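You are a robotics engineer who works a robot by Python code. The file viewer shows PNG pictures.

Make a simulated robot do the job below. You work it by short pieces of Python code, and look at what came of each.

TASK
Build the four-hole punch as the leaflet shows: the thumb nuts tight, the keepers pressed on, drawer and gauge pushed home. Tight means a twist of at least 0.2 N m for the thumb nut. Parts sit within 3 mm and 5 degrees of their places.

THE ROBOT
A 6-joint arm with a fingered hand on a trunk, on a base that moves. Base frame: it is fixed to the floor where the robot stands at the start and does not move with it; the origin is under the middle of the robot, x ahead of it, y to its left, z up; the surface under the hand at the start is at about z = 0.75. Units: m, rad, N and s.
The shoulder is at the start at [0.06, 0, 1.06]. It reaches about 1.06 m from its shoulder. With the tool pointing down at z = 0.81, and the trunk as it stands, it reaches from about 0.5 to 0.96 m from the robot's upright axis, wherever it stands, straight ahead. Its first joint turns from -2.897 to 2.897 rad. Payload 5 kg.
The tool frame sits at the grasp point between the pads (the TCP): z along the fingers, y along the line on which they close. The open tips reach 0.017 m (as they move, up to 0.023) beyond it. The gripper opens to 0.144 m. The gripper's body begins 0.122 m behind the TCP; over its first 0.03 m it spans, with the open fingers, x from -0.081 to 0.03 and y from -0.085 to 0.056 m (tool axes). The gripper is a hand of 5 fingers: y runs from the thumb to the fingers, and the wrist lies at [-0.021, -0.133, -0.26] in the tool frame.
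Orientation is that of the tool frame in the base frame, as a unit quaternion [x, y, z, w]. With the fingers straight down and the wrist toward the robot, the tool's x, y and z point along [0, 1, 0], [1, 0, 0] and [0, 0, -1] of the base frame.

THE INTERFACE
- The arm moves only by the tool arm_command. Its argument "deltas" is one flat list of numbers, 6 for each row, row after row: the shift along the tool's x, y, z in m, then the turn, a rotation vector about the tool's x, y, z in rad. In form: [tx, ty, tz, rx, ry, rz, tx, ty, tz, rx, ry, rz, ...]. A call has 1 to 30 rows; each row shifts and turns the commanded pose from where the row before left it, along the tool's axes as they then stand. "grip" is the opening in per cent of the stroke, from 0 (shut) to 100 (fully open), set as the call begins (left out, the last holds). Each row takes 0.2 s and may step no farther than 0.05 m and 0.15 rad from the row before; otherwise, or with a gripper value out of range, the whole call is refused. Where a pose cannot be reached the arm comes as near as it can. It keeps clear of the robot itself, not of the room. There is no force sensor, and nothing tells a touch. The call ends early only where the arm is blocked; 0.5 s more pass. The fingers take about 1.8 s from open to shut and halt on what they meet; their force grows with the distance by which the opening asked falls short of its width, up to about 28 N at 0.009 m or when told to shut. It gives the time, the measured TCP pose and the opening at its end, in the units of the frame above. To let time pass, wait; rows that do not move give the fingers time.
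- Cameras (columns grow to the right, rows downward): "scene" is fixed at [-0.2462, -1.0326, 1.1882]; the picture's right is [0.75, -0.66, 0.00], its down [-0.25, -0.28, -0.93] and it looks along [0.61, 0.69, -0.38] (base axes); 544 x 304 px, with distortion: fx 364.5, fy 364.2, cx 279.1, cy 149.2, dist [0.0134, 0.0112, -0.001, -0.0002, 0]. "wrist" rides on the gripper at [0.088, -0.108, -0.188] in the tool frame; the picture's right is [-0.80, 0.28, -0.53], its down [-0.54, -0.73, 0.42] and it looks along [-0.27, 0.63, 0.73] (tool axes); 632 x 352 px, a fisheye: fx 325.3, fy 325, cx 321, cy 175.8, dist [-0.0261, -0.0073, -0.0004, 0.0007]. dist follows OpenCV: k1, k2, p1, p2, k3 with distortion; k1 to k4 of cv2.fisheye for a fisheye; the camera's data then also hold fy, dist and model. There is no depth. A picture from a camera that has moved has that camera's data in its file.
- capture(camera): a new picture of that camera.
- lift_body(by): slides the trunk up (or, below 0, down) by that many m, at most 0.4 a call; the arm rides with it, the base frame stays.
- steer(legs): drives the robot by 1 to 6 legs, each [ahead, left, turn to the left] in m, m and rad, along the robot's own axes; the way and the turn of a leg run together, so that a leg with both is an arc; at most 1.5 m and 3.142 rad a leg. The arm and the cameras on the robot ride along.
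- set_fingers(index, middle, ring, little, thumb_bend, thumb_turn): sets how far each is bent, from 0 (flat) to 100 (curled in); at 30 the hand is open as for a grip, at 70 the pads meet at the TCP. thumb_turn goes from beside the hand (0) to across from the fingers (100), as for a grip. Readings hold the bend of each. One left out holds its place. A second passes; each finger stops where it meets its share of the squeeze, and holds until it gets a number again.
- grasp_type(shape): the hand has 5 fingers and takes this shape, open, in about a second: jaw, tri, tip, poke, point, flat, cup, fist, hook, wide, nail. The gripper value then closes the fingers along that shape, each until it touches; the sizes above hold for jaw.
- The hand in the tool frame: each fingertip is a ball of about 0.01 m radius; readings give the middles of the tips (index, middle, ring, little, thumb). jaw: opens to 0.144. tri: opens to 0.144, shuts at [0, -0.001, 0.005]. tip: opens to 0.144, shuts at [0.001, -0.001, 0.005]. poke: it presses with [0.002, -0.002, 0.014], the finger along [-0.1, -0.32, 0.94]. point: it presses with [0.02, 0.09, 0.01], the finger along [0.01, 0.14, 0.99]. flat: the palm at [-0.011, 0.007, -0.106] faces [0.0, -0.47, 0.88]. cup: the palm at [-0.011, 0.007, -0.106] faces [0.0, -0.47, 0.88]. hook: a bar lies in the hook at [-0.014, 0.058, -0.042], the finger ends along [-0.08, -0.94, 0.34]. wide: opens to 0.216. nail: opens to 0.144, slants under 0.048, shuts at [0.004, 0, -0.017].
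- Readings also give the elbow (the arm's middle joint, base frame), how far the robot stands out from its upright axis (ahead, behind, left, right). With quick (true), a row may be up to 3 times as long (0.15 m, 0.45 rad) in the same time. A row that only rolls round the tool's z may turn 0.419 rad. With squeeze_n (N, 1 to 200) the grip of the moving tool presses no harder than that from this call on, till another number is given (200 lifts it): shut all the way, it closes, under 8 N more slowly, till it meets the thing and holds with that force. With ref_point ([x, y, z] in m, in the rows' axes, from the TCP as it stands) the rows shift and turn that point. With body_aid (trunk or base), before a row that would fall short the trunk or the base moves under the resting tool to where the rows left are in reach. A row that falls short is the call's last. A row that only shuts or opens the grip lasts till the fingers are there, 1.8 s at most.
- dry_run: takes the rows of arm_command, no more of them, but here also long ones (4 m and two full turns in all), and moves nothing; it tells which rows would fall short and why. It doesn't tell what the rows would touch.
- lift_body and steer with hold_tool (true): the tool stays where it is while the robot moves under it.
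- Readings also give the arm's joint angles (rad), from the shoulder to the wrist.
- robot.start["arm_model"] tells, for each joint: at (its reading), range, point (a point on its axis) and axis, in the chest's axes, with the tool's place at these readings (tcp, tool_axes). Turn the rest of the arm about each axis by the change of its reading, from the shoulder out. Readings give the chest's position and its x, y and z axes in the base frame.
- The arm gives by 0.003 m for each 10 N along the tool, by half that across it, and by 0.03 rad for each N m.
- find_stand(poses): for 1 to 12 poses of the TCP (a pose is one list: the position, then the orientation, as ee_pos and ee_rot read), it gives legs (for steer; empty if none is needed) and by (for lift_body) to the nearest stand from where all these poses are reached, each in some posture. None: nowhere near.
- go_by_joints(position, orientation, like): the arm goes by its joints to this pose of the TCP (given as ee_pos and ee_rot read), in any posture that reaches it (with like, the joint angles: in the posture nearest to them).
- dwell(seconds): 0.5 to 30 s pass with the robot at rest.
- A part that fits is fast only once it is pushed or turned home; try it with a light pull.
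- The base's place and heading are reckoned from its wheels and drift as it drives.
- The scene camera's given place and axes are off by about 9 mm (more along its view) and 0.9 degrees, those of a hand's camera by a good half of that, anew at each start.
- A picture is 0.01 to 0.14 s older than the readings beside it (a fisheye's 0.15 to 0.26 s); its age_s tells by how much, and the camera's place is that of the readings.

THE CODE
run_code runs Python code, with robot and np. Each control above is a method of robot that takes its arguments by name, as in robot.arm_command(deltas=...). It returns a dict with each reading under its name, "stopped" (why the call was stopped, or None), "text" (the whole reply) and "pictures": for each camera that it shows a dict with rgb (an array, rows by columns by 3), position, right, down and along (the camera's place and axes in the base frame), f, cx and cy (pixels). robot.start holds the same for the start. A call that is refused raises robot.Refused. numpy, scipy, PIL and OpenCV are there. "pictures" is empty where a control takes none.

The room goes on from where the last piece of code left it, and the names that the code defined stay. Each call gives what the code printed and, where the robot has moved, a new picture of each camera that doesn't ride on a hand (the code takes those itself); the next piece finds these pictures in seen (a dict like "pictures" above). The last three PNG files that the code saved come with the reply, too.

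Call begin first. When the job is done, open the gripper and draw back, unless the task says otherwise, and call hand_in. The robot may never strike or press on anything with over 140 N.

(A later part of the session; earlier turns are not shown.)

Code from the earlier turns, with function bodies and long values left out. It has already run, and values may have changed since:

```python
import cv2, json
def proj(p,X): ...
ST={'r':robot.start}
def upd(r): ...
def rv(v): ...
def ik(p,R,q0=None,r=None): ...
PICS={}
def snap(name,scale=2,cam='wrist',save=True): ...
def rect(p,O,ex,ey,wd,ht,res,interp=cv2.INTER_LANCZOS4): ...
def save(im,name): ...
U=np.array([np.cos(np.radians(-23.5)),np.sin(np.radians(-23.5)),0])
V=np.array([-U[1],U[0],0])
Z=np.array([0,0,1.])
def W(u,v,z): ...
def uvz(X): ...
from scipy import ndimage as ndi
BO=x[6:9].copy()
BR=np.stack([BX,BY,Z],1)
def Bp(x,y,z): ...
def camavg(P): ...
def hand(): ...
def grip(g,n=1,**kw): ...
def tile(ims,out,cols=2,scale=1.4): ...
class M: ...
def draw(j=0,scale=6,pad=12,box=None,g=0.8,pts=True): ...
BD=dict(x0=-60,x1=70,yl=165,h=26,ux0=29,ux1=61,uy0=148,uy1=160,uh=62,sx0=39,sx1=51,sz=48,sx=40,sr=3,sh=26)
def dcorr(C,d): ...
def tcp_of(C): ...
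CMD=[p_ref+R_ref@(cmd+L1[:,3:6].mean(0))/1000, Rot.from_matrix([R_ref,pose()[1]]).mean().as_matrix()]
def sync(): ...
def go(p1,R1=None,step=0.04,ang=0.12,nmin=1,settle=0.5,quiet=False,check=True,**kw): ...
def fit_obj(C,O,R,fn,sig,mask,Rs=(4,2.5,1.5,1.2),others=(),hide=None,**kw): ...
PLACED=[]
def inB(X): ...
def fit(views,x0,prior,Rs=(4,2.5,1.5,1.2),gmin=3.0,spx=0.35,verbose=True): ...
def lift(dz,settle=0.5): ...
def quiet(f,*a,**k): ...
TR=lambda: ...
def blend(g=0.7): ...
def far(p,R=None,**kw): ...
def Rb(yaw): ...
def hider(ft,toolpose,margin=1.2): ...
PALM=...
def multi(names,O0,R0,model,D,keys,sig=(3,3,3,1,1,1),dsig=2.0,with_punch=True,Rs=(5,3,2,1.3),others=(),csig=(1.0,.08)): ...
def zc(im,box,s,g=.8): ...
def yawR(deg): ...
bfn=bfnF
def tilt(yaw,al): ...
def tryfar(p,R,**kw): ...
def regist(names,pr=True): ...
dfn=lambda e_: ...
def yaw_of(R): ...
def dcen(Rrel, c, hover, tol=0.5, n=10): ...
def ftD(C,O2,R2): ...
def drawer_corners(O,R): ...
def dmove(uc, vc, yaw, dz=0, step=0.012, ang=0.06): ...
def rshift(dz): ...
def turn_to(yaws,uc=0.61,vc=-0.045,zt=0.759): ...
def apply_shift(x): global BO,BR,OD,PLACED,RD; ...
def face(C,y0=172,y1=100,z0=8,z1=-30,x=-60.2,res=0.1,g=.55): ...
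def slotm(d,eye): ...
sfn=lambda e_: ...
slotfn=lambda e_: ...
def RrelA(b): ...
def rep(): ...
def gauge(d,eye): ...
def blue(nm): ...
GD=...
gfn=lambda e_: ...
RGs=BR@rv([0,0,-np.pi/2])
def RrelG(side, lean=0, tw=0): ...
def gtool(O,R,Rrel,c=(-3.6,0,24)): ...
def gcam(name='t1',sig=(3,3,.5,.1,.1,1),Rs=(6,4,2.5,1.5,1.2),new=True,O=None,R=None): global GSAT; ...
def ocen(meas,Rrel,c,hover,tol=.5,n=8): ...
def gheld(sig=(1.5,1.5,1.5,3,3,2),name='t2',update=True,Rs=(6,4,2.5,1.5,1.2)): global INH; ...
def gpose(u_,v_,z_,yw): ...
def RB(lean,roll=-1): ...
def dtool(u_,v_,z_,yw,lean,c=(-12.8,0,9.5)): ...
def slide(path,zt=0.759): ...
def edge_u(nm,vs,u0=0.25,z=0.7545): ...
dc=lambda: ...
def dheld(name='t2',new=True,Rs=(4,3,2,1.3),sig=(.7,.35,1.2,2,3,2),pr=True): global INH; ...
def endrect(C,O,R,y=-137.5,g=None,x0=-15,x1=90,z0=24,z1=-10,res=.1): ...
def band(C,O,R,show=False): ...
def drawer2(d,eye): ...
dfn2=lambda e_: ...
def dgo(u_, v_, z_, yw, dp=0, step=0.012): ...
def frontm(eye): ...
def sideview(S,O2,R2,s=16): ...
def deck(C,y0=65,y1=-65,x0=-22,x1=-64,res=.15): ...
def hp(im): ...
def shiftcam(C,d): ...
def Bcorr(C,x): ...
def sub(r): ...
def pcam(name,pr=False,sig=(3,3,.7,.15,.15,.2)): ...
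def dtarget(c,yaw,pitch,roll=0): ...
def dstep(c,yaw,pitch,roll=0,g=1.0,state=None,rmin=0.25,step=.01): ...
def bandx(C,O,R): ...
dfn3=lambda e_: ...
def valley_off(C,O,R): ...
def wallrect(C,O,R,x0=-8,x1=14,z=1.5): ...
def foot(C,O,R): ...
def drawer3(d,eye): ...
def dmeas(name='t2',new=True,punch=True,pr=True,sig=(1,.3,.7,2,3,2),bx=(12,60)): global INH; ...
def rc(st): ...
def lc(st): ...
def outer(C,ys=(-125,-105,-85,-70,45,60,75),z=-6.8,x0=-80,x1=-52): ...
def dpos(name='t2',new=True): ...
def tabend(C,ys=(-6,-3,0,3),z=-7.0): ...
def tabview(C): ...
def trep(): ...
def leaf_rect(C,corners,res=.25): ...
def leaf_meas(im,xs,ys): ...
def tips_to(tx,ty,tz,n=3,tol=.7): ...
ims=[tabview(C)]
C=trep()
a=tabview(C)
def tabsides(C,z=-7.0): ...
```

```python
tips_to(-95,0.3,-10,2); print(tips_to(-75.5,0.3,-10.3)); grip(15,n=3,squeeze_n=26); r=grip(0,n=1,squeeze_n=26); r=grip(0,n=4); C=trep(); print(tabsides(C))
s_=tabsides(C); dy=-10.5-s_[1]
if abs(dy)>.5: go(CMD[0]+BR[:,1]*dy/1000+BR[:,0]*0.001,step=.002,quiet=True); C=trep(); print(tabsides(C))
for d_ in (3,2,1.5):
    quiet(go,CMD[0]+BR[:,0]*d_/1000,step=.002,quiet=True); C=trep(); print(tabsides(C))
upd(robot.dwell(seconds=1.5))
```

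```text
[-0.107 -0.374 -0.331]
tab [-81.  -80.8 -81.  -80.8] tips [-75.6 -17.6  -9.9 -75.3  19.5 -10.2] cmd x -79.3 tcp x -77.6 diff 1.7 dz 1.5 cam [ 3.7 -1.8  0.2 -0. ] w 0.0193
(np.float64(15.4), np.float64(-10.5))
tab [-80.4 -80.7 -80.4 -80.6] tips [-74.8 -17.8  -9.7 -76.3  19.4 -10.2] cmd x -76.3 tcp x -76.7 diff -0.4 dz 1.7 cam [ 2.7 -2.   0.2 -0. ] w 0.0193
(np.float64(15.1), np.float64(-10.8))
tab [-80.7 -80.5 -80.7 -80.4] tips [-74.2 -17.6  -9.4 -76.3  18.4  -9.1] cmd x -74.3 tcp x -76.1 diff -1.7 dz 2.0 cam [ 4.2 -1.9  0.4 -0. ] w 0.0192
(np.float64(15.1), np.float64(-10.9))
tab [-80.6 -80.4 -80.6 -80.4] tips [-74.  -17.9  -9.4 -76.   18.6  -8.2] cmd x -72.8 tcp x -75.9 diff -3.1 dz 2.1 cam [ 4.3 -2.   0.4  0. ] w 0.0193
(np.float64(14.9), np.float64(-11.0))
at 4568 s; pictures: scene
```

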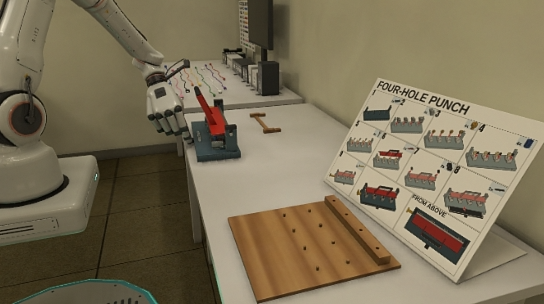

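```python
quiet(go,CMD[0]-BR[:,0]*0.005,step=.002,quiet=True); C=trep()
grip(0,n=2,squeeze_n=8); grip(14,n=3,squeeze_n=4); grip(17,n=3); C=trep(); print(tabsides(C))
grip(14,n=3,squeeze_n=1.5); r=grip(0,n=1,squeeze_n=1.5); r=grip(0,n=8); C=trep()
for d_ in (-1.3,-1.3):
    go(CMD[0]+BR[:,0]*d_/1000,step=.002,quiet=True); C=trep()
```

```text
tab [-80.4 -80.6 -80.4 -80.6] tips [-74.8 -17.6 -10.  -75.   18.3  -9. ] cmd x -77.8 tcp x -76.8 diff 1.0 dz 1.4 cam [ 3.3 -2.   0.1 -0. ] w 0.0193
tab [-80.4 -80.6 -80.4 -80.5] tips [-72.9 -21.8 -11.5 -73.5  23.5 -10.5] cmd x -77.8 tcp x -75.0 diff 2.9 dz 1.1 cam [ 3.  -1.8  0.5 -0. ] w 0.0231
(np.float64(15.3), np.float64(-10.4))
tab [-80.5 -80.8 -80.5 -80.5] tips [-72.7 -19.6 -11.8 -73.7  21.1 -11.2] cmd x -77.8 tcp x -75.0 diff 2.8 dz 1.1 cam [ 3.  -1.9  0.5 -0. ] w 0.0189
tab [-81.4 -81.1 -81.4 -81.5] tips [-73.5 -19.3 -11.3 -74.6  21.4 -10.7] cmd x -79.1 tcp x -75.9 diff 3.2 dz 1.6 cam [ 4.5 -1.2  0.1 -0. ] w 0.0189
tab [-83.3 -83.5 -83.2 -83.5] tips [-75.4 -19.  -11.3 -76.4  21.8 -10.8] cmd x -80.4 tcp x -77.8 diff 2.6 dz 1.6 cam [ 3.1 -1.8  0.6 -0. ] w 0.0189
at 4578 s; pictures: scene
```

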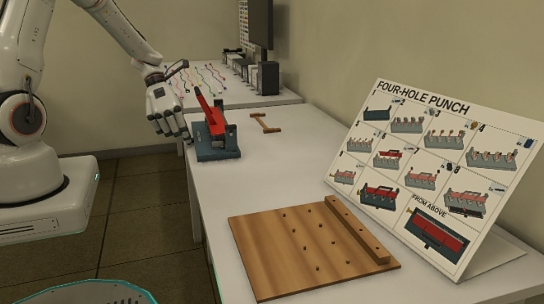

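```python
r=grip(0,n=4,squeeze_n=8); go(CMD[0]+BR[:,0]*0.0042+Z*0.001,step=.002,quiet=True); C=trep(); print(tabsides(C))
grip(14,n=3,squeeze_n=4); grip(20,n=3); C=trep()
go(CMD[0]-BR[:,0]*0.02+Z*0.008,step=.004,quiet=True); C=trep(); print(tabsides(C)); save(tabview(C),'a1')
go(CMD[0]-BR[:,0]*0.035+Z*0.03,step=.02,quiet=True); blend(1.0)
```

```text
tab [-80.7 -81.1 -80.8 -80.8] tips [-71.8 -17.5  -9.7 -73.   20.   -7.9] cmd x -76.2 tcp x -74.7 diff 1.6 dz 2.0 cam [ 3.7 -1.2  0.  -0. ] w 0.0182
(np.float64(14.7), np.float64(-11.4))
tab [-80.7 -80.6 -80.6 -80.7] tips [-72.9 -24.6  -9.9 -71.6  26.2  -8.4] cmd x -76.2 tcp x -74.2 diff 2.0 dz 2.2 cam [ 3.7 -1.3 -0.  -0. ] w 0.0303
tab [-80.8 -80.8 -80.6 -81. ] tips [-92.9 -26.2  -1.8 -91.5  24.6  -0.3] cmd x -96.2 tcp x -94.2 diff 2.1 dz 2.2 cam [ 1.9 -1.9 -0.2 -0. ] w 0.0303
(np.float64(15.5), np.float64(-10.3))
go err [-3.4 -1.   0.7] [-0.12 -0.1   0.14]
at 4587 s; pictures: scene, a1.png
```

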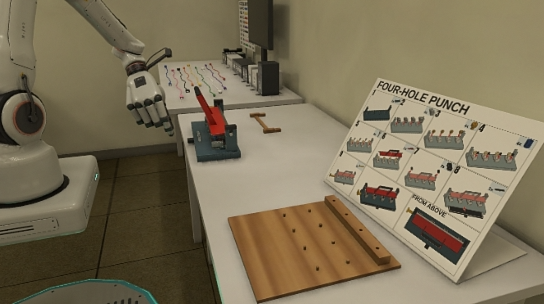

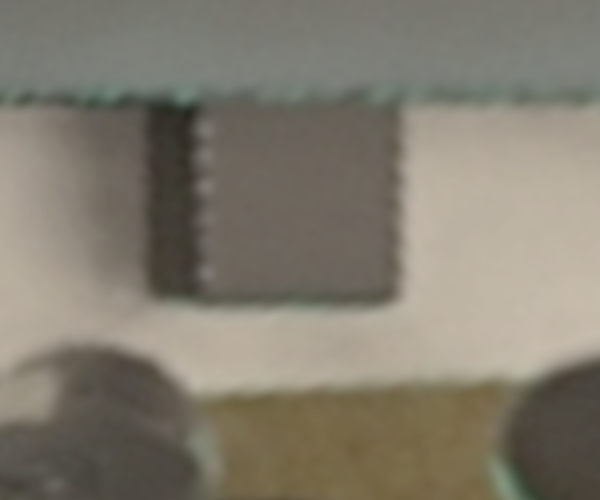

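```python
far(Bp(-150,20,150),tilt(-93,8),quiet=True); far(Bp(-150,60,280),tilt(-60,0),quiet=True); far(W(0.22,0.30,1.05),tilt(20,0),quiet=True); far(W(0.15,0.38,1.05),tilt(100,0),quiet=True)
P1=snap('w1',save=False); tryfar(W(0.08,0.42,1.05),tilt(140,0)); P2=snap('w2',save=False)
ims=[]
for P in (P1,P2):
    im=(255*(P['rgb']/255.)**.7).astype(np.uint8).copy(); C=camavg(P)
    for uc,vc,col in ((-0.14,0.10,(255,0,0)),):
        X=np.array([W(uc+.33*np.cos(a),vc+.33*np.sin(a),0.0) for a in np.linspace(0,2*np.pi,80)]); ok=(X-C['position'])@C['along']>0.05
        for q in proj(C,X[ok]): cv2.circle(im,tuple(q.round().astype(int)),1,col,-1)
    ims.append(im)
tile(ims,'a1',1,2)
```

```text
go err [ 3.9 -0.9 -1.2] [ 0.06 -0.26 -0.03]
at 4599 s; pictures: scene, a1.png
```

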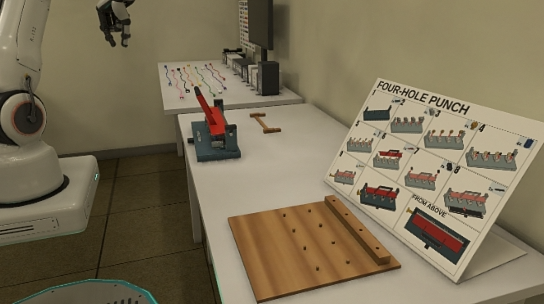

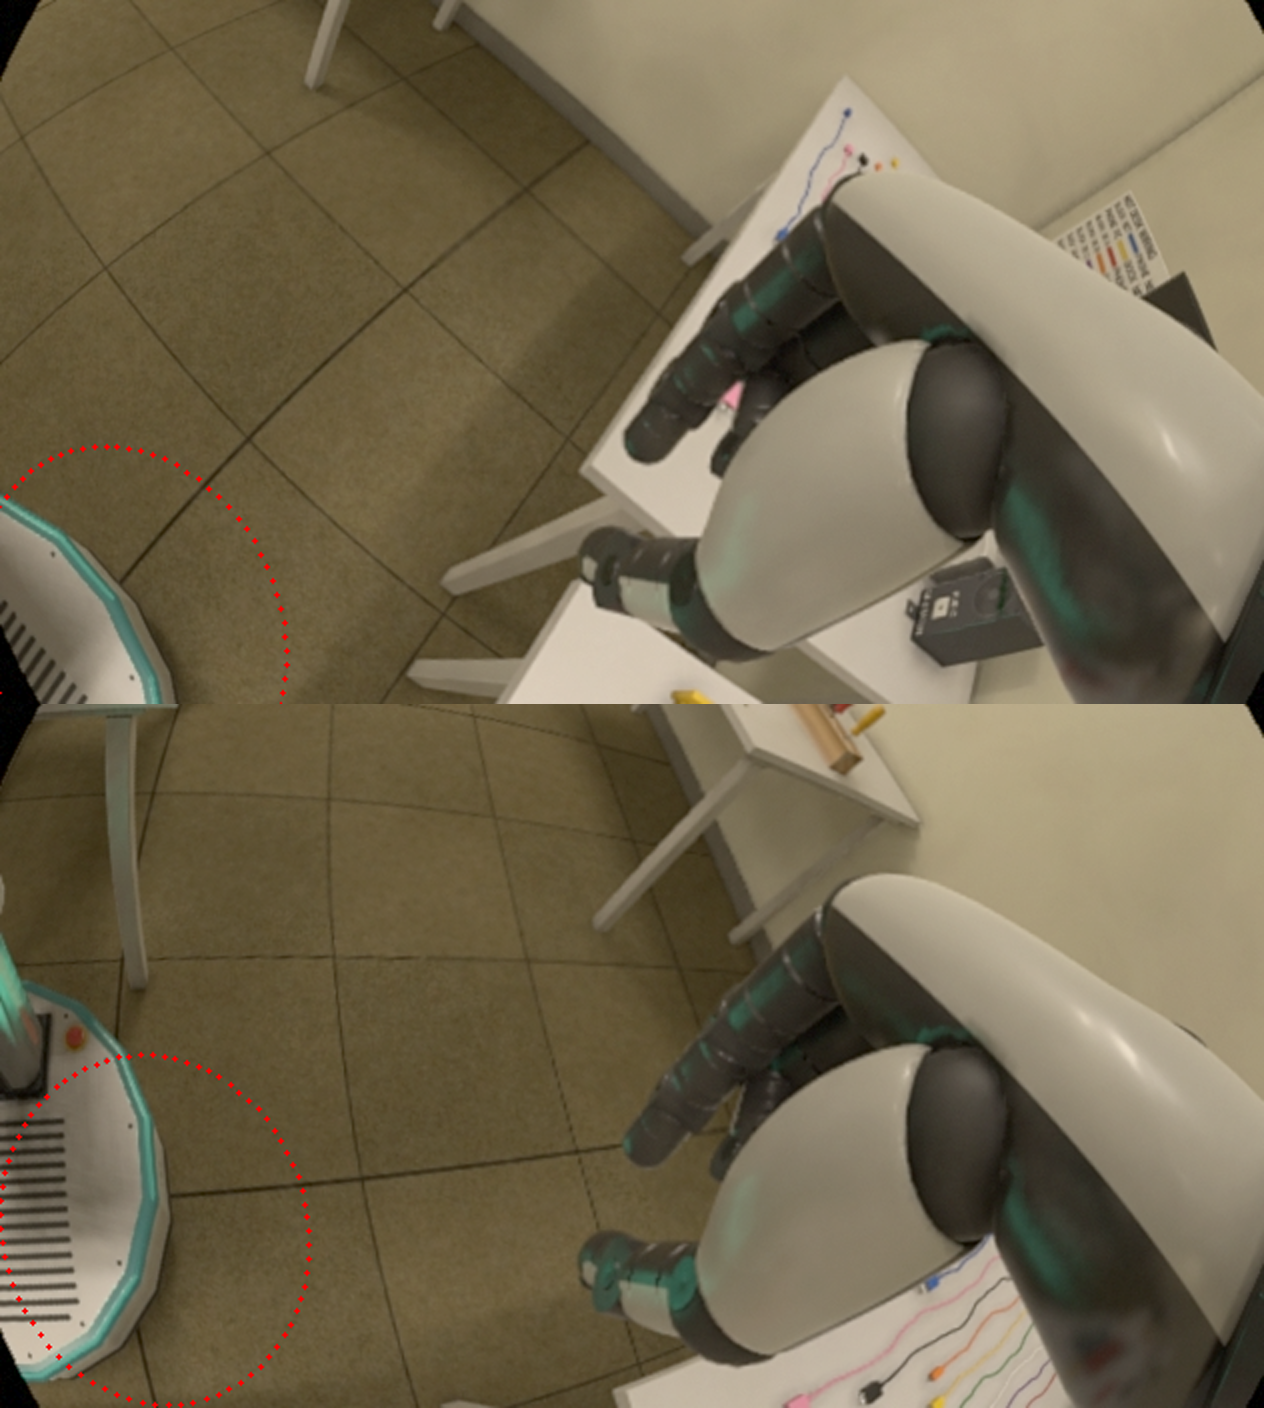

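```python
def rstand(du,dv,dz):
    r=dict(ST['r']); r['chest position']=list(np.array(r['chest position'])+U*du+V*dv+Z*dz); return r
print(TR(), uvz(np.r_[ST['r']['robot x, y, heading'][:2],0]))
for dv in (0.25,0.40):
  for lean,tw in ((0,0),(15,0),(30,0),(15,-15),(15,15)):
    out=[]
    for y in (311,240,196):
        q,e_=ik(*gtool(Bp(33,y,-20),RGs,RrelG(1,lean,tw)),np.array([-.5,.5,0,1.5,-1.1,1.8,1.8]),rstand(0.05,dv,0)); out.append('%.2f/%.2f/%.2f/%.2f%s'%(q[3],q[4],q[5],q[6],'!' if e_>.001 else ''))
    print(dv,lean,tw,'  '.join(out))
ftc=np.array([[1.5,12,5],[-12.2,-4.4,-83],[-36,-7.2,-91.7],[-51.7,-7.1,-100.1],[0,-12,4]])/1000
def fakecam(p,R):
    P=dict(PICS['w1']); C=camavg(P); p0,R0=tcp_of(C); Q=dict(C); Rd=R@R0.T; Q['position']=p+Rd@(C['position']-p0)
    for k in('right','down','along'): Q[k]=Rd@C[k]
    return Q
ims=[]
for lean,tw in ((0,0),(15,0),(30,0),(15,-20)):
    O_=Bp(33,300,-18); C=fakecam(*gtool(O_,RGs,RrelG(1,lean,tw))); im=PICS['t2b']['rgb'].copy(); im=(PICS['w1']['rgb']*1.0).astype(np.uint8).copy()
    for X,col in ((O_+gauge(GD,np.array([0,0,1e3])).P@RGs.T/1000,(255,255,0)),(np.array([Bp(x,165.4,z) for x in np.linspace(-60,70,40) for z in (0,-21.5)]),(0,255,255)),(np.array([Bp(x,165.4,z) for x in (26,40) for z in (-5,-19)]),(255,0,0))):
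        for q in proj(C,X): cv2.circle(im,tuple(q.round().astype(int)),1,col,-1)
    ims.append(im)
tile(ims,'a1',2,1.5)
```

```text
[-0.374, 0.216] [-0.185 -0.145  0.   ]
0.25 0 0 1.32/-1.05/1.95/1.87  1.55/-1.01/1.80/1.92  1.67/-1.00/1.71/1.94
0.25 15 0 1.08/-1.44/2.39/1.61  1.37/-1.31/2.15/1.78  1.51/-1.28/2.04/1.85
0.25 30 0 0.92/-1.97/2.86/1.19!  1.17/-1.74/2.59/1.46  1.35/-1.62/2.42/1.63
0.25 15 -15 0.82/-1.74/2.86/1.00!  1.12/-1.46/2.51/1.31  1.28/-1.37/2.35/1.42
0.25 15 15 1.32/-1.38/2.11/2.04  1.58/-1.32/1.93/2.16  1.71/-1.31/1.84/2.22
0.4 0 0 1.73/-1.01/1.66/1.93  1.87/-1.02/1.55/1.93  1.95/-1.03/1.48/1.91
0.4 15 0 1.59/-1.27/1.97/1.87  1.76/-1.26/1.83/1.92  1.85/-1.27/1.75/1.94
0.4 30 0 1.44/-1.58/2.31/1.70  1.64/-1.52/2.13/1.83  1.75/-1.51/2.04/1.89
0.4 15 -15 1.35/-1.34/2.26/1.46  1.54/-1.29/2.09/1.54  1.63/-1.29/2.00/1.57
0.4 15 15 1.79/-1.31/1.77/2.24  1.96/-1.32/1.64/2.30  2.05/-1.35/1.56/2.33
at 4599 s; pictures: a1.png
```

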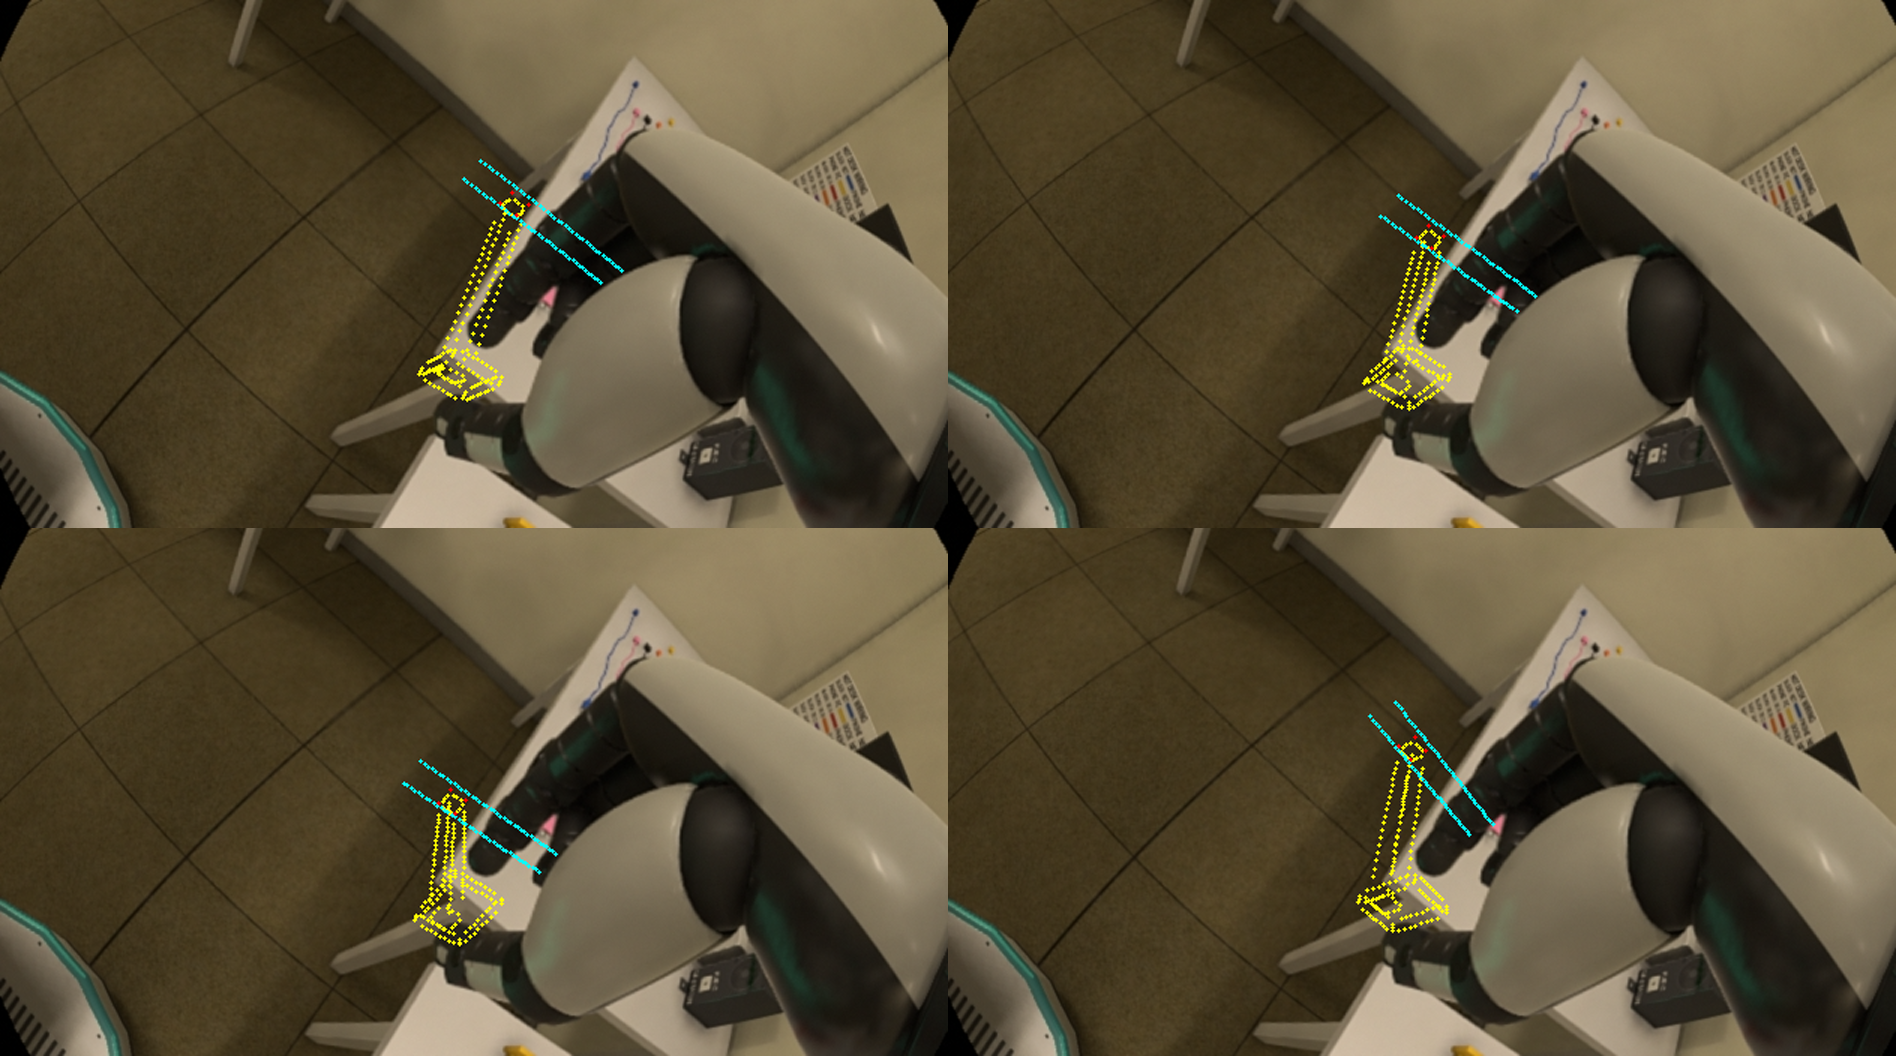

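```python
far(W(0.15,0.38,1.08),tilt(90,0),quiet=True); far(W(0.28,0.22,1.10),tilt(20,0),quiet=True); far(W(0.36,0.0,1.10),tilt(-30,0),quiet=True)
r=upd(robot.steer(legs=[[0.04,0.40,0]])); print(r['stopped'],r['robot x, y, heading'],r['stands out'],uvz(np.r_[r['robot x, y, heading'][:2],0])); upd(robot.dwell(seconds=.5)); sync(); print(uvz(CMD[0]))
ims=[]
for i,(P_,R_) in enumerate([(Bp(20,330,130),Rb(-60)),(Bp(10,320,70),Rb(-90)),(Bp(-10,260,90),Rb(-90)@rv([np.radians(-20),0,0]))]):
    if tryfar(P_,R_): ims.append(snap('e%d'%i,save=False)['rgb'])
tile(ims,'a1',2,1.5)
```

```text
go err [ 2.7 -3.7  1.8] [ 0.04 -0.11  0.12]
None [-0.0294, 0.292, -0.427] [0.611, 0.319, 0.319, 0.319] [-0.143  0.256  0.   ]
[0.407 0.397 1.102]
go err [ 1.3 -3.7  2.1] [0.   0.   0.04]
go err [-3.6 -2.6 -1.1] [-0.06 -0.11 -0.4 ]
at 4617 s; pictures: scene, a1.png
```

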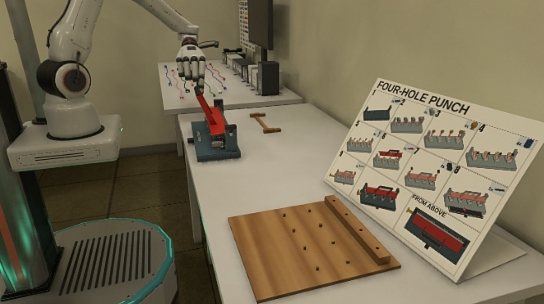

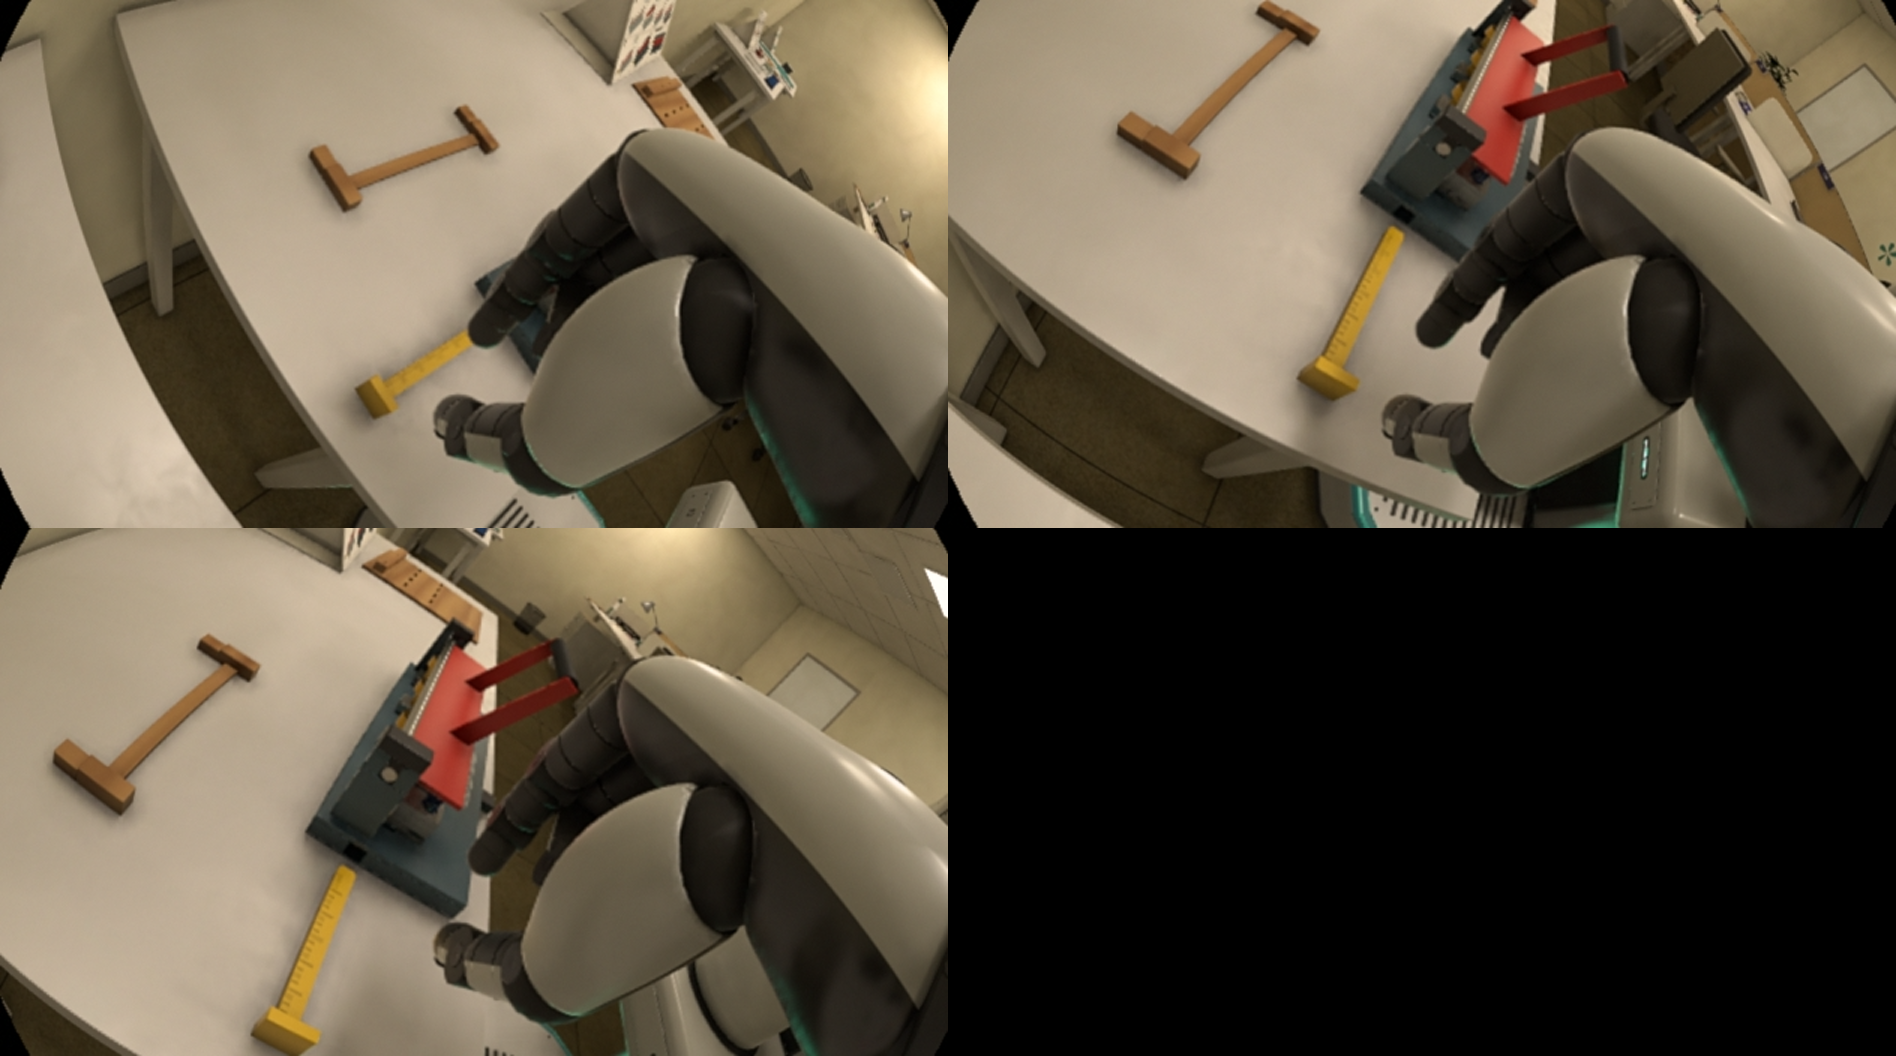

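```python
for i,(P_,R_) in enumerate([(Bp(-40,270,60),Rb(-110)@rv([np.radians(-25),0,0])),(Bp(0,290,45),Rb(-90)@rv([np.radians(-10),np.radians(-15),0]))]):
    if tryfar(P_,R_): snap('e%d'%(i+3),save=False)
names=['e1','e2','e3','e4']
x=regist(names); tile([draw(j,3,box=(170,20,370,290)) for j in range(4)],'a1',4,.8)
```

```text
go err [ 0.8  3.1 -0.7] [ 0.06 -0.05 -0.46]
fit n [442, 482, 542, 555] med|r| [0.35, 0.31, 0.32, 0.33]
shift [-1.241  2.663 -0.077] [0.533 0.511 0.041]
at 4621 s; pictures: scene, a1.png
```

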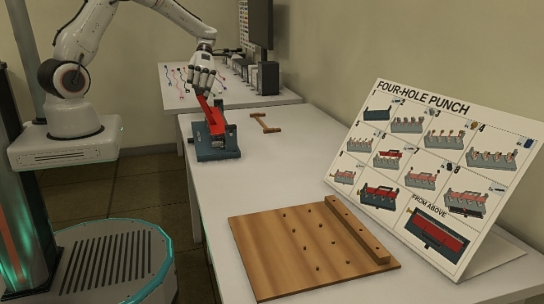

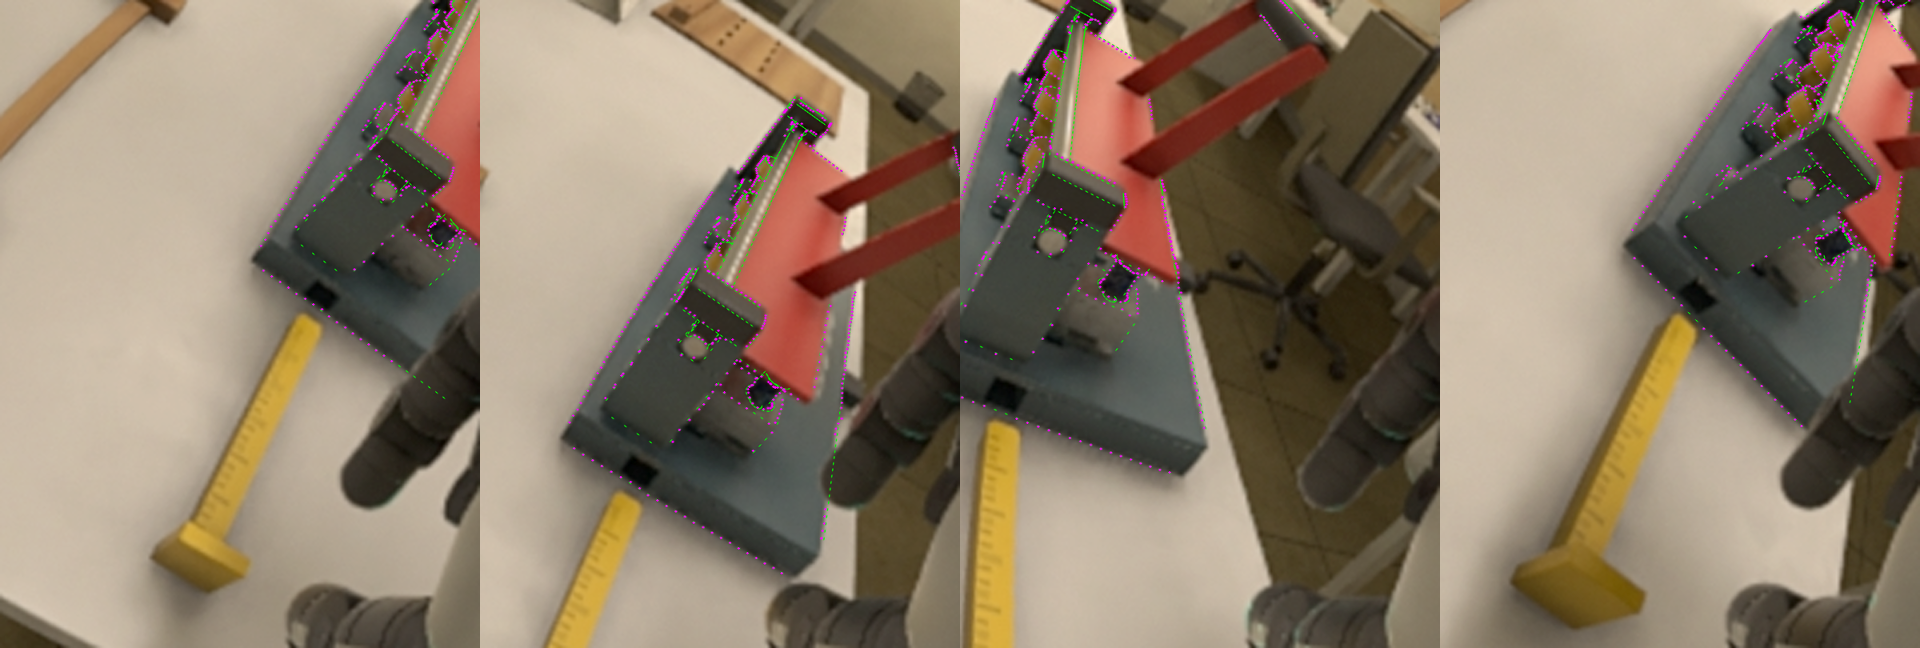

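```python
views_,x_,data_,world_,_=fit.last; CE={nm:world_(views_[j],x_)[0] for j,nm in enumerate(names)}
apply_shift(x)
HLD=dict(xa=26.,xb=40.,za=-18.8,zb=-5.)
def holem(d,eye):
    m=M(); y=BD['yl']; on='h' if eye[1]>y+30 else 'off'
    for z in (d['za'],d['zb']): m.seg((d['xa'],y,z),(d['xb'],y,z),7,on,.15)
    for x in (d['xa'],d['xb']): m.seg((x,y,d['za']),(x,y,d['zb']),7,on,.15)
    m.seg((BD['x1'],y,-20),(BD['x1'],y,-2),5,'h' if eye[0]<BD['x1'] else 'off',.1); m.seg((BD['x0'],y,-20),(BD['x0'],y,-2),5,on,.1)
    return m.done()
_,_,HLD=multi(names,BO,BR,holem,HLD,['xa','xb','za','zb'],sig=(.01,.01,.01,.001,.001,.001),Rs=(3,2,1.3))
def lface(C,res=.1,g=.5):
    im=rect(C,Bp(58,165.4,5),-BR[:,0],-Z,.05,.035,res/1000); im=(255*(im/255.)**g).astype(np.uint8).copy()
    q=lambda x,z:(int((58-x)/res),int((5-z)/res)); cv2.rectangle(im,q(HLD['xb'],HLD['zb']),q(HLD['xa'],HLD['za']),(255,0,0),1); cv2.line(im,q(58,-21.5),q(8,-21.5),(0,255,0),1); return im
tile([lface(CE[n]) for n in names],'a1',2,1.2)
for n in names:
    Cb=dict(CE[n]); Cb['rgb']=PICS[blue(n)]['rgb']; GSAT=60
    O2,R2,x,sd=quiet(fit_obj,Cb,Bp(32.8,311.5,-21.8),BR@rv([0,0,np.radians(-91)]),gfn,(3,3,.5,.1,.1,2),PALM,hide=hider(PICS[n]['rd']['fingertips'],tcp_of),Rs=(5,3,2,1.3)); GSAT=25
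    print(n,inB(O2).round(1),'tip',inB(O2+R2[:,0]*.1306).round(1),'%.2f'%np.median(np.abs(fit.last[4][0])))
OG=O2.copy(); RG=yawR(yaw_of(R2))
```

```text
fit n [470, 512, 576, 573] med|r| [0.33, 0.3, 0.33, 0.33]
{'xa': (24.61, 0.1), 'xb': (39.19, 0.1), 'za': (-20.89, 0.16), 'zb': (-5.71, 0.11)}
at [342.562 117.35  776.636] rot [-0.    -0.    -3.336] sd [0.01  0.01  0.01  0.001 0.001 0.001]
e1 [ 34.6 314.2 -22.1] tip [ 32.2 183.7 -22.1] 0.16
e2 [ 34.1 314.3 -21.7] tip [ 32.1 183.7 -21.6] 0.19
e3 [ 33.5 313.9 -22.9] tip [ 31.5 183.3 -22.9] 0.18
e4 [ 34.1 314.1 -23.1] tip [ 31.7 183.5 -23.1] 0.12
at 4621 s; pictures: a1.png
```

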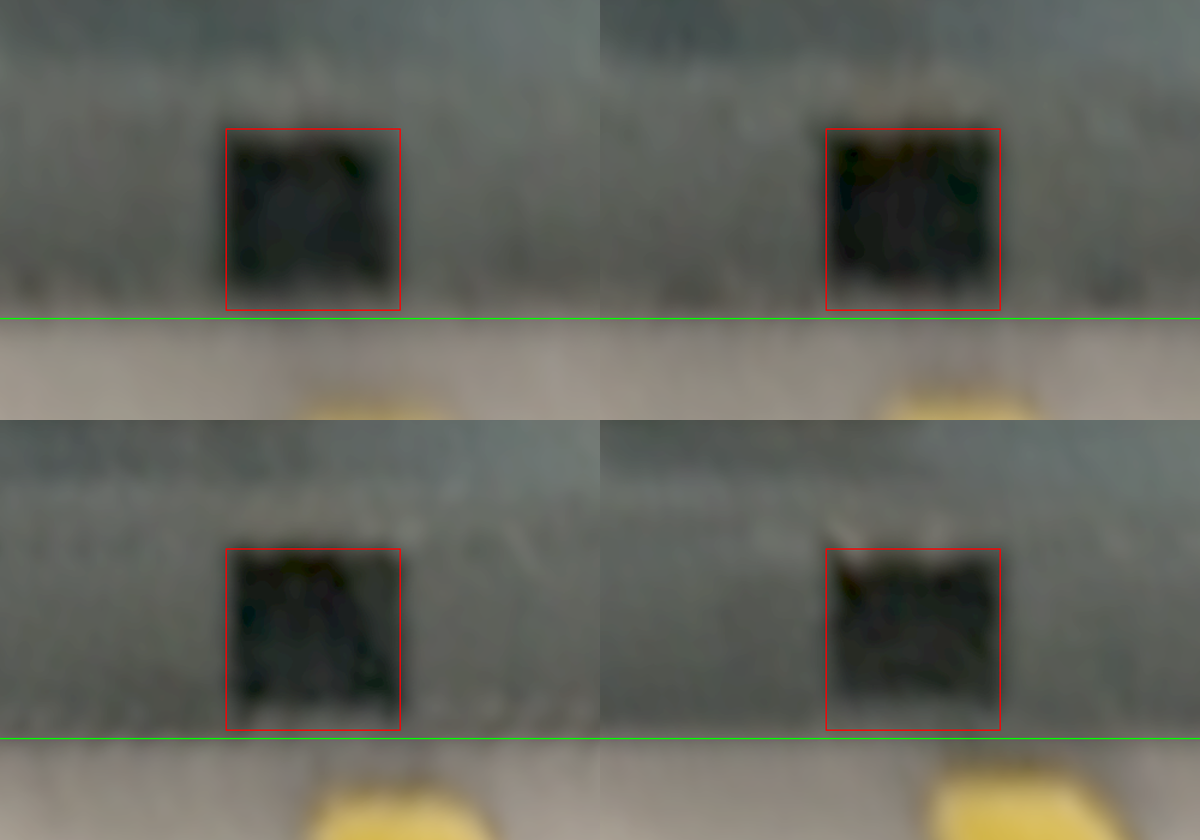

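```python
HLD['za']=-19.; holefn=lambda e_:holem(HLD,e_)
def holem2(eye):
    m=holem(HLD,eye); m.tag=np.where((np.abs(m.P[:,2]-HLD['za'])<.01)&(m.P[:,0]>20)&(m.P[:,0]<45),'off',m.tag); return m
def lcam(name,pr=False,csig=(2,2,1.,.12,.12,.15),Rs=(4,2.5,1.5,1.2)):
    P=PICS[name]; C0=camavg(P); im=P['rgb'].astype(int); yel=ndi.binary_dilation((im[...,0]>1.7*im[...,2]+15)&(im[...,0]>60),iterations=3)
    h0=hider(P['rd']['fingertips'],tcp_of)
    def hide(C,Pw,uv,tag):
        a=np.clip(np.round(uv).astype(int),0,[631,351]); return h0(C,Pw,uv,tag)|yel[a[:,1],a[:,0]]
    v=lambda x:(dcorr(C0,x),[(BO,BR,bfn),(BO,BR,holem2)]+PLACED[17:],PALM); v.hide=hide
    x,sd=fit([v],np.zeros(6),lambda x:x/np.array(csig),Rs=Rs,verbose=pr); C=v(x)[0]; lcam.d=BR.T@(C['position']-C0['position'])*1000; lcam.x=x
    if pr: print('cam corr',lcam.d.round(2),x[3:].round(2),'sd',sd.round(2))
    return C
grip(16,n=3,squeeze_n=10); RrG=RrelG(1,0,-10); cG=(-3.6,0,23.5)
pg,Rg=gtool(OG,RG,RrG,cG); far(pg+Z*0.06,Rg,quiet=True); far(pg+Z*0.03,Rg,quiet=True)
d=ocen(gcam,RrG,cG,0.02,tol=.6,n=5); C=lcam('t1',True); save(draw(0,4,box=(190,20,370,290)),'a1'); print(TR(),np.array(ST['r']['joint angles']).round(2))
```

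```text
d [ -3.77  -1.12 -10.02] [-0.32 -0.14 -0.02] 68 0.08
d [-1.07  0.01 -0.79] [ 0.13  0.26 -0.01] 66 0.07
d [ 1.89 -0.6   0.7 ] [ 0.13  0.26 -0.  ] 68 0.07
d [-0.82  0.5  -1.24] [0.1  0.23 0.01] 68 0.08
d [ 0.08 -0.62 -0.77] [ 0.15  0.3  -0.04] 69 0.09
fit n [144] med|r| [0.09]
cam corr [ 1.07  0.55 -2.39] [ 0.05  0.02 -0.03] sd [0.42 0.33 0.43 0.07 0.08 0.04]
[-0.373, 0.217] [-0.55  0.56  0.    1.56 -1.03  1.88  1.65]
at 4630 s; pictures: scene, a1.png
```

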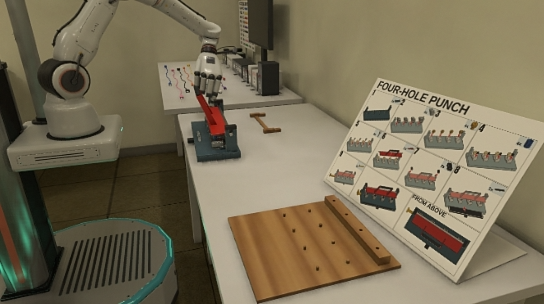

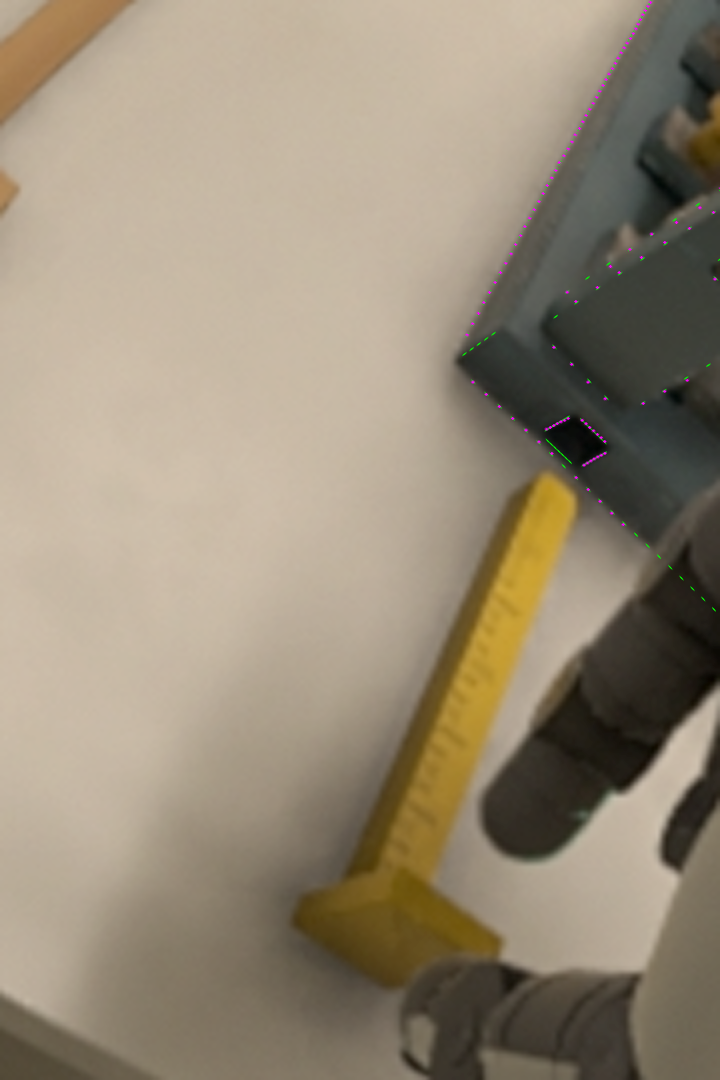

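```python
TIP=np.array([130.6,0,0.])
def gfitB(name,C,O,R,sig,Rs=(4,2.5,1.5,1.2),ymin=None):
    global GSAT
    Cb=dict(C); Cb['rgb']=PICS[blue(name)]['rgb']; GSAT=60; h0=hider(PICS[name]['rd']['fingertips'],tcp_of)
    hide=h0 if ymin is None else (lambda C,Pw,uv,tag:h0(C,Pw,uv,tag)|(((Pw-BO)@BR[:,1])*1000<ymin+np.maximum(((Pw-BO)@Z)*1000+22,0)*1.3))
    try: O2,R2,x,sd=quiet(fit_obj,Cb,O,R,gfn,sig,PALM,hide=hide,Rs=Rs)
    finally: GSAT=25
    return O2,R2,x,sd
def gprint(O2,R2,extra=''):
    RB_=BR.T@R2; print('plate',inB(O2).round(1),'tip',inB(O2+R2@TIP/1000).round(1),'yaw %.1f pitch(tip down+) %.1f roll %.1f'%(np.degrees(np.arctan2(RB_[1,0],RB_[0,0]))+90,np.degrees(-np.arcsin(R2[2,0])),np.degrees(np.arcsin(R2[2,1]))),'n',len(fit.last[4][0]),'%.2f'%np.median(np.abs(fit.last[4][0])),'cam',lcam.d.round(1),extra)
for sg in ((3,3,3,1,1,2),(3,3,3,.05,.05,2),(3,3,.05,.05,.05,2)):
    O2,R2,x,sd=gfitB('t1',C,Bp(34,314,-21.6),RG,sg); gprint(O2,R2,sd.round(2))
print(ftD(C,O2,R2)[[0,4]].ravel())
Ck_,Ok,Rk=gcam(new=False); print(ftD(Ck_,Ok,Rk)[[0,4]].ravel(),gcam.x.round(2),inB(Ok))
```

```text
plate [ 33.  312.9 -24.7] tip [ 30.1 182.4 -26.4] yaw -1.3 pitch(tip down+) 0.8 roll 0.1 n 69 0.08 cam [ 1.1  0.5 -2.4] [0.4  0.35 0.65 0.55 0.16 0.11]
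plate [ 33.5 313.1 -23.8] tip [ 31.5 182.5 -23.8] yaw -0.9 pitch(tip down+) 0.0 roll -0.0 n 67 0.08 cam [ 1.1  0.5 -2.4] [0.36 0.36 0.63 0.05 0.05 0.08]
plate [ 34.6 314.3 -21.6] tip [ 32.7 183.7 -21.6] yaw -0.8 pitch(tip down+) 0.0 roll -0.0 n 67 0.15 cam [ 1.1  0.5 -2.4] [0.09 0.1  0.05 0.05 0.05 0.09]
[ 20.3  -2.6  39.7 -23.9  -2.1  42.5]
[ 18.3  -0.7  43.3 -25.9  -0.2  46. ] [ 2.48 -2.2   0.3   0.01  0.07  0.13] [ 31.82  311.685 -22.819]
at 4630 s; pictures: none, as the robot has not moved
```

```python
def lcam(name,pr=False,sig=(2,2,.25,.12,.12,.15),Rs=(4,2.5,1.5,1.2)):
    P=PICS[name]; C0=camavg(P); im=P['rgb'].astype(int); yel=ndi.binary_dilation((im[...,0]>1.7*im[...,2]+15)&(im[...,0]>60),iterations=3)
    h0=hider(P['rd']['fingertips'],tcp_of); piv=tcp_of(C0)[0]
    def hide(C,Pw,uv,tag):
        a=np.clip(np.round(uv).astype(int),0,[631,351]); return h0(C,Pw,uv,tag)|yel[a[:,1],a[:,0]]
    def cc(x):
        Q=dict(C0); Rd=BR@rv(np.radians(x[3:6]))@BR.T; Q['position']=piv+Rd@(C0['position']-piv)+BR@x[:3]/1000
        for k in('right','down','along'): Q[k]=Rd@C0[k]
        return Q
    v=lambda x:(cc(x),[(BO,BR,bfn),(BO,BR,holem2)]+PLACED[17:],PALM); v.hide=hide
    x,sd=fit([v],np.zeros(6),lambda x:x/np.array(sig),Rs=Rs,verbose=pr); lcam.d=x[:3]; lcam.x=x
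    if pr: print('cam corr',x.round(2),'sd',sd.round(2))
    return cc(x)
lift(-0.0205); grip(10,n=3); C,O2,R2=gcam(); print(ftD(C,O2,R2)[[0,4]].ravel(),gcam.x.round(2))
r=grip(0,n=1,squeeze_n=10); r=grip(0,n=5); snap('t2',save=False); C=lcam('t2',True)
O2,R2,x,sd=gfitB('t2',C,Bp(34,314,-21.6),RG,(3,3,.3,.1,.1,2),Rs=(6,4,2.5,1.5,1.2)); gprint(O2,R2,r['gripper_width']); print(ftD(C,O2,R2)[[0,4]].ravel()); save(draw(0,4),'a1')
p,R=tcp_of(C); INH=(R.T@(O2-p),R.T@R2); I0=INH
```

```text
[  8.5   0.4  22.7 -18.2   1.1  24.2] [ 3.65 -0.39  0.44 -0.01 -0.01  0.26]
fit n [131] med|r| [0.11]
cam corr [ 0.09  1.74 -0.32  0.14  0.13 -0.14] sd [0.21 0.37 0.22 0.07 0.08 0.04]
plate [ 34.6 312.8 -21.7] tip [ 33.5 182.2 -21.9] yaw -0.5 pitch(tip down+) 0.1 roll -0.0 n 52 0.12 cam [ 0.1  1.7 -0.3] 0.0115
[  7.9  -0.2  20.6 -15.5  -1.4  23.3]
at 4635 s; pictures: scene, a1.png
```

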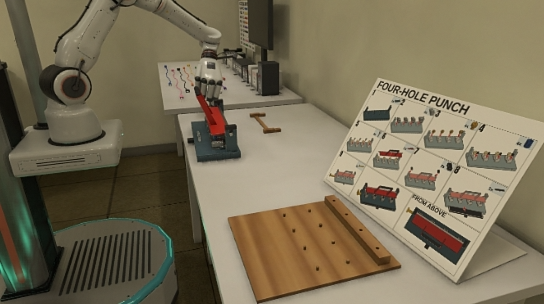

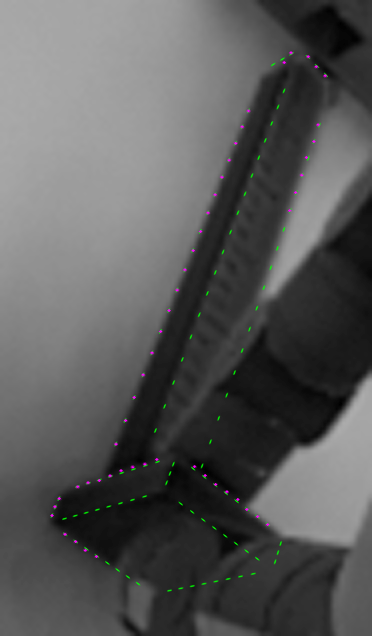

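```python
def yell(nm):
    a=PICS[nm]['rgb'].astype(np.float32); return np.repeat(np.clip((a[...,0]-a[...,2])*1.3+20,0,255)[...,None],3,2).astype(np.uint8)
def gmeas(name='t2',new=True,sig=(.6,.6,.6,1.5,2,2),Rs=(4,2.5,1.5,1.2),upd_=True):
    global INH,GSAT
    P=snap(name,save=False) if new else PICS[name]; C=lcam(name); p,R=tcp_of(C); Cy=dict(C); Cy['rgb']=yell(name)
    ft=np.array(P['rd']['fingertips'])[[0,4]].mean(0); piv=p+R@ft; R0=R@INH[1]
    def ps(x): Rr=R0@rv(np.radians(x[3:])); return piv-Rr@(CG+x[:3])/1000,Rr
    v=lambda x:(Cy,[(*ps(x),gfn)],PALM); h0=hider(P['rd']['fingertips'],tcp_of)
    def hide(C,Pw,uv,tag):
        # points hidden inside the base
        q=(Pw-BO)@BR*1000; return h0(C,Pw,uv,tag)|(q[:,1]<166.5)
    v.hide=hide; GSAT=40
    try: x,sd=quiet(fit,[v],np.zeros(6),lambda x:x/np.array(sig),Rs=Rs)
    finally: GSAT=25
    O2,R2=ps(x)
    if upd_: INH=(R.T@(O2-p),R.T@R2)
    gmeas.c=CG+x[:3]; gprint(O2,R2,'pinch %s w %s t %d'%((CG+x[:3]).round(1),P['rd']['gripper_width'],P['rd']['t'])); return C,O2,R2
CG=ftD(C,O2,R2)[[0,4]].mean(0); print(CG)
st=gmeas(new=False); a=draw(0,4)
lift(0.004); st=gmeas(); b=draw(0,4); tile([a,b,zc(PICS['t2']['rgb'],(300,110,370,190),8,.6)],'a1',3,1)
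```

```text
[-3.8  -0.8  21.95]
plate [ 34.  312.7 -21.8] tip [ 32.6 182.1 -22.4] yaw -0.6 pitch(tip down+) 0.2 roll -0.6 n 50 0.19 cam [ 0.1  1.7 -0.3] pinch [-4.1 -0.5 22. ] w 0.0115 t 4635
plate [ 33.9 313.9 -17.9] tip [ 32.7 183.4 -22.2] yaw -0.5 pitch(tip down+) 1.9 roll -0.2 n 52 0.15 cam [ 1.3  2.4 -0.3] pinch [-4.  -0.6 22. ] w 0.0115 t 4636
at 4636 s; pictures: scene, a1.png
```

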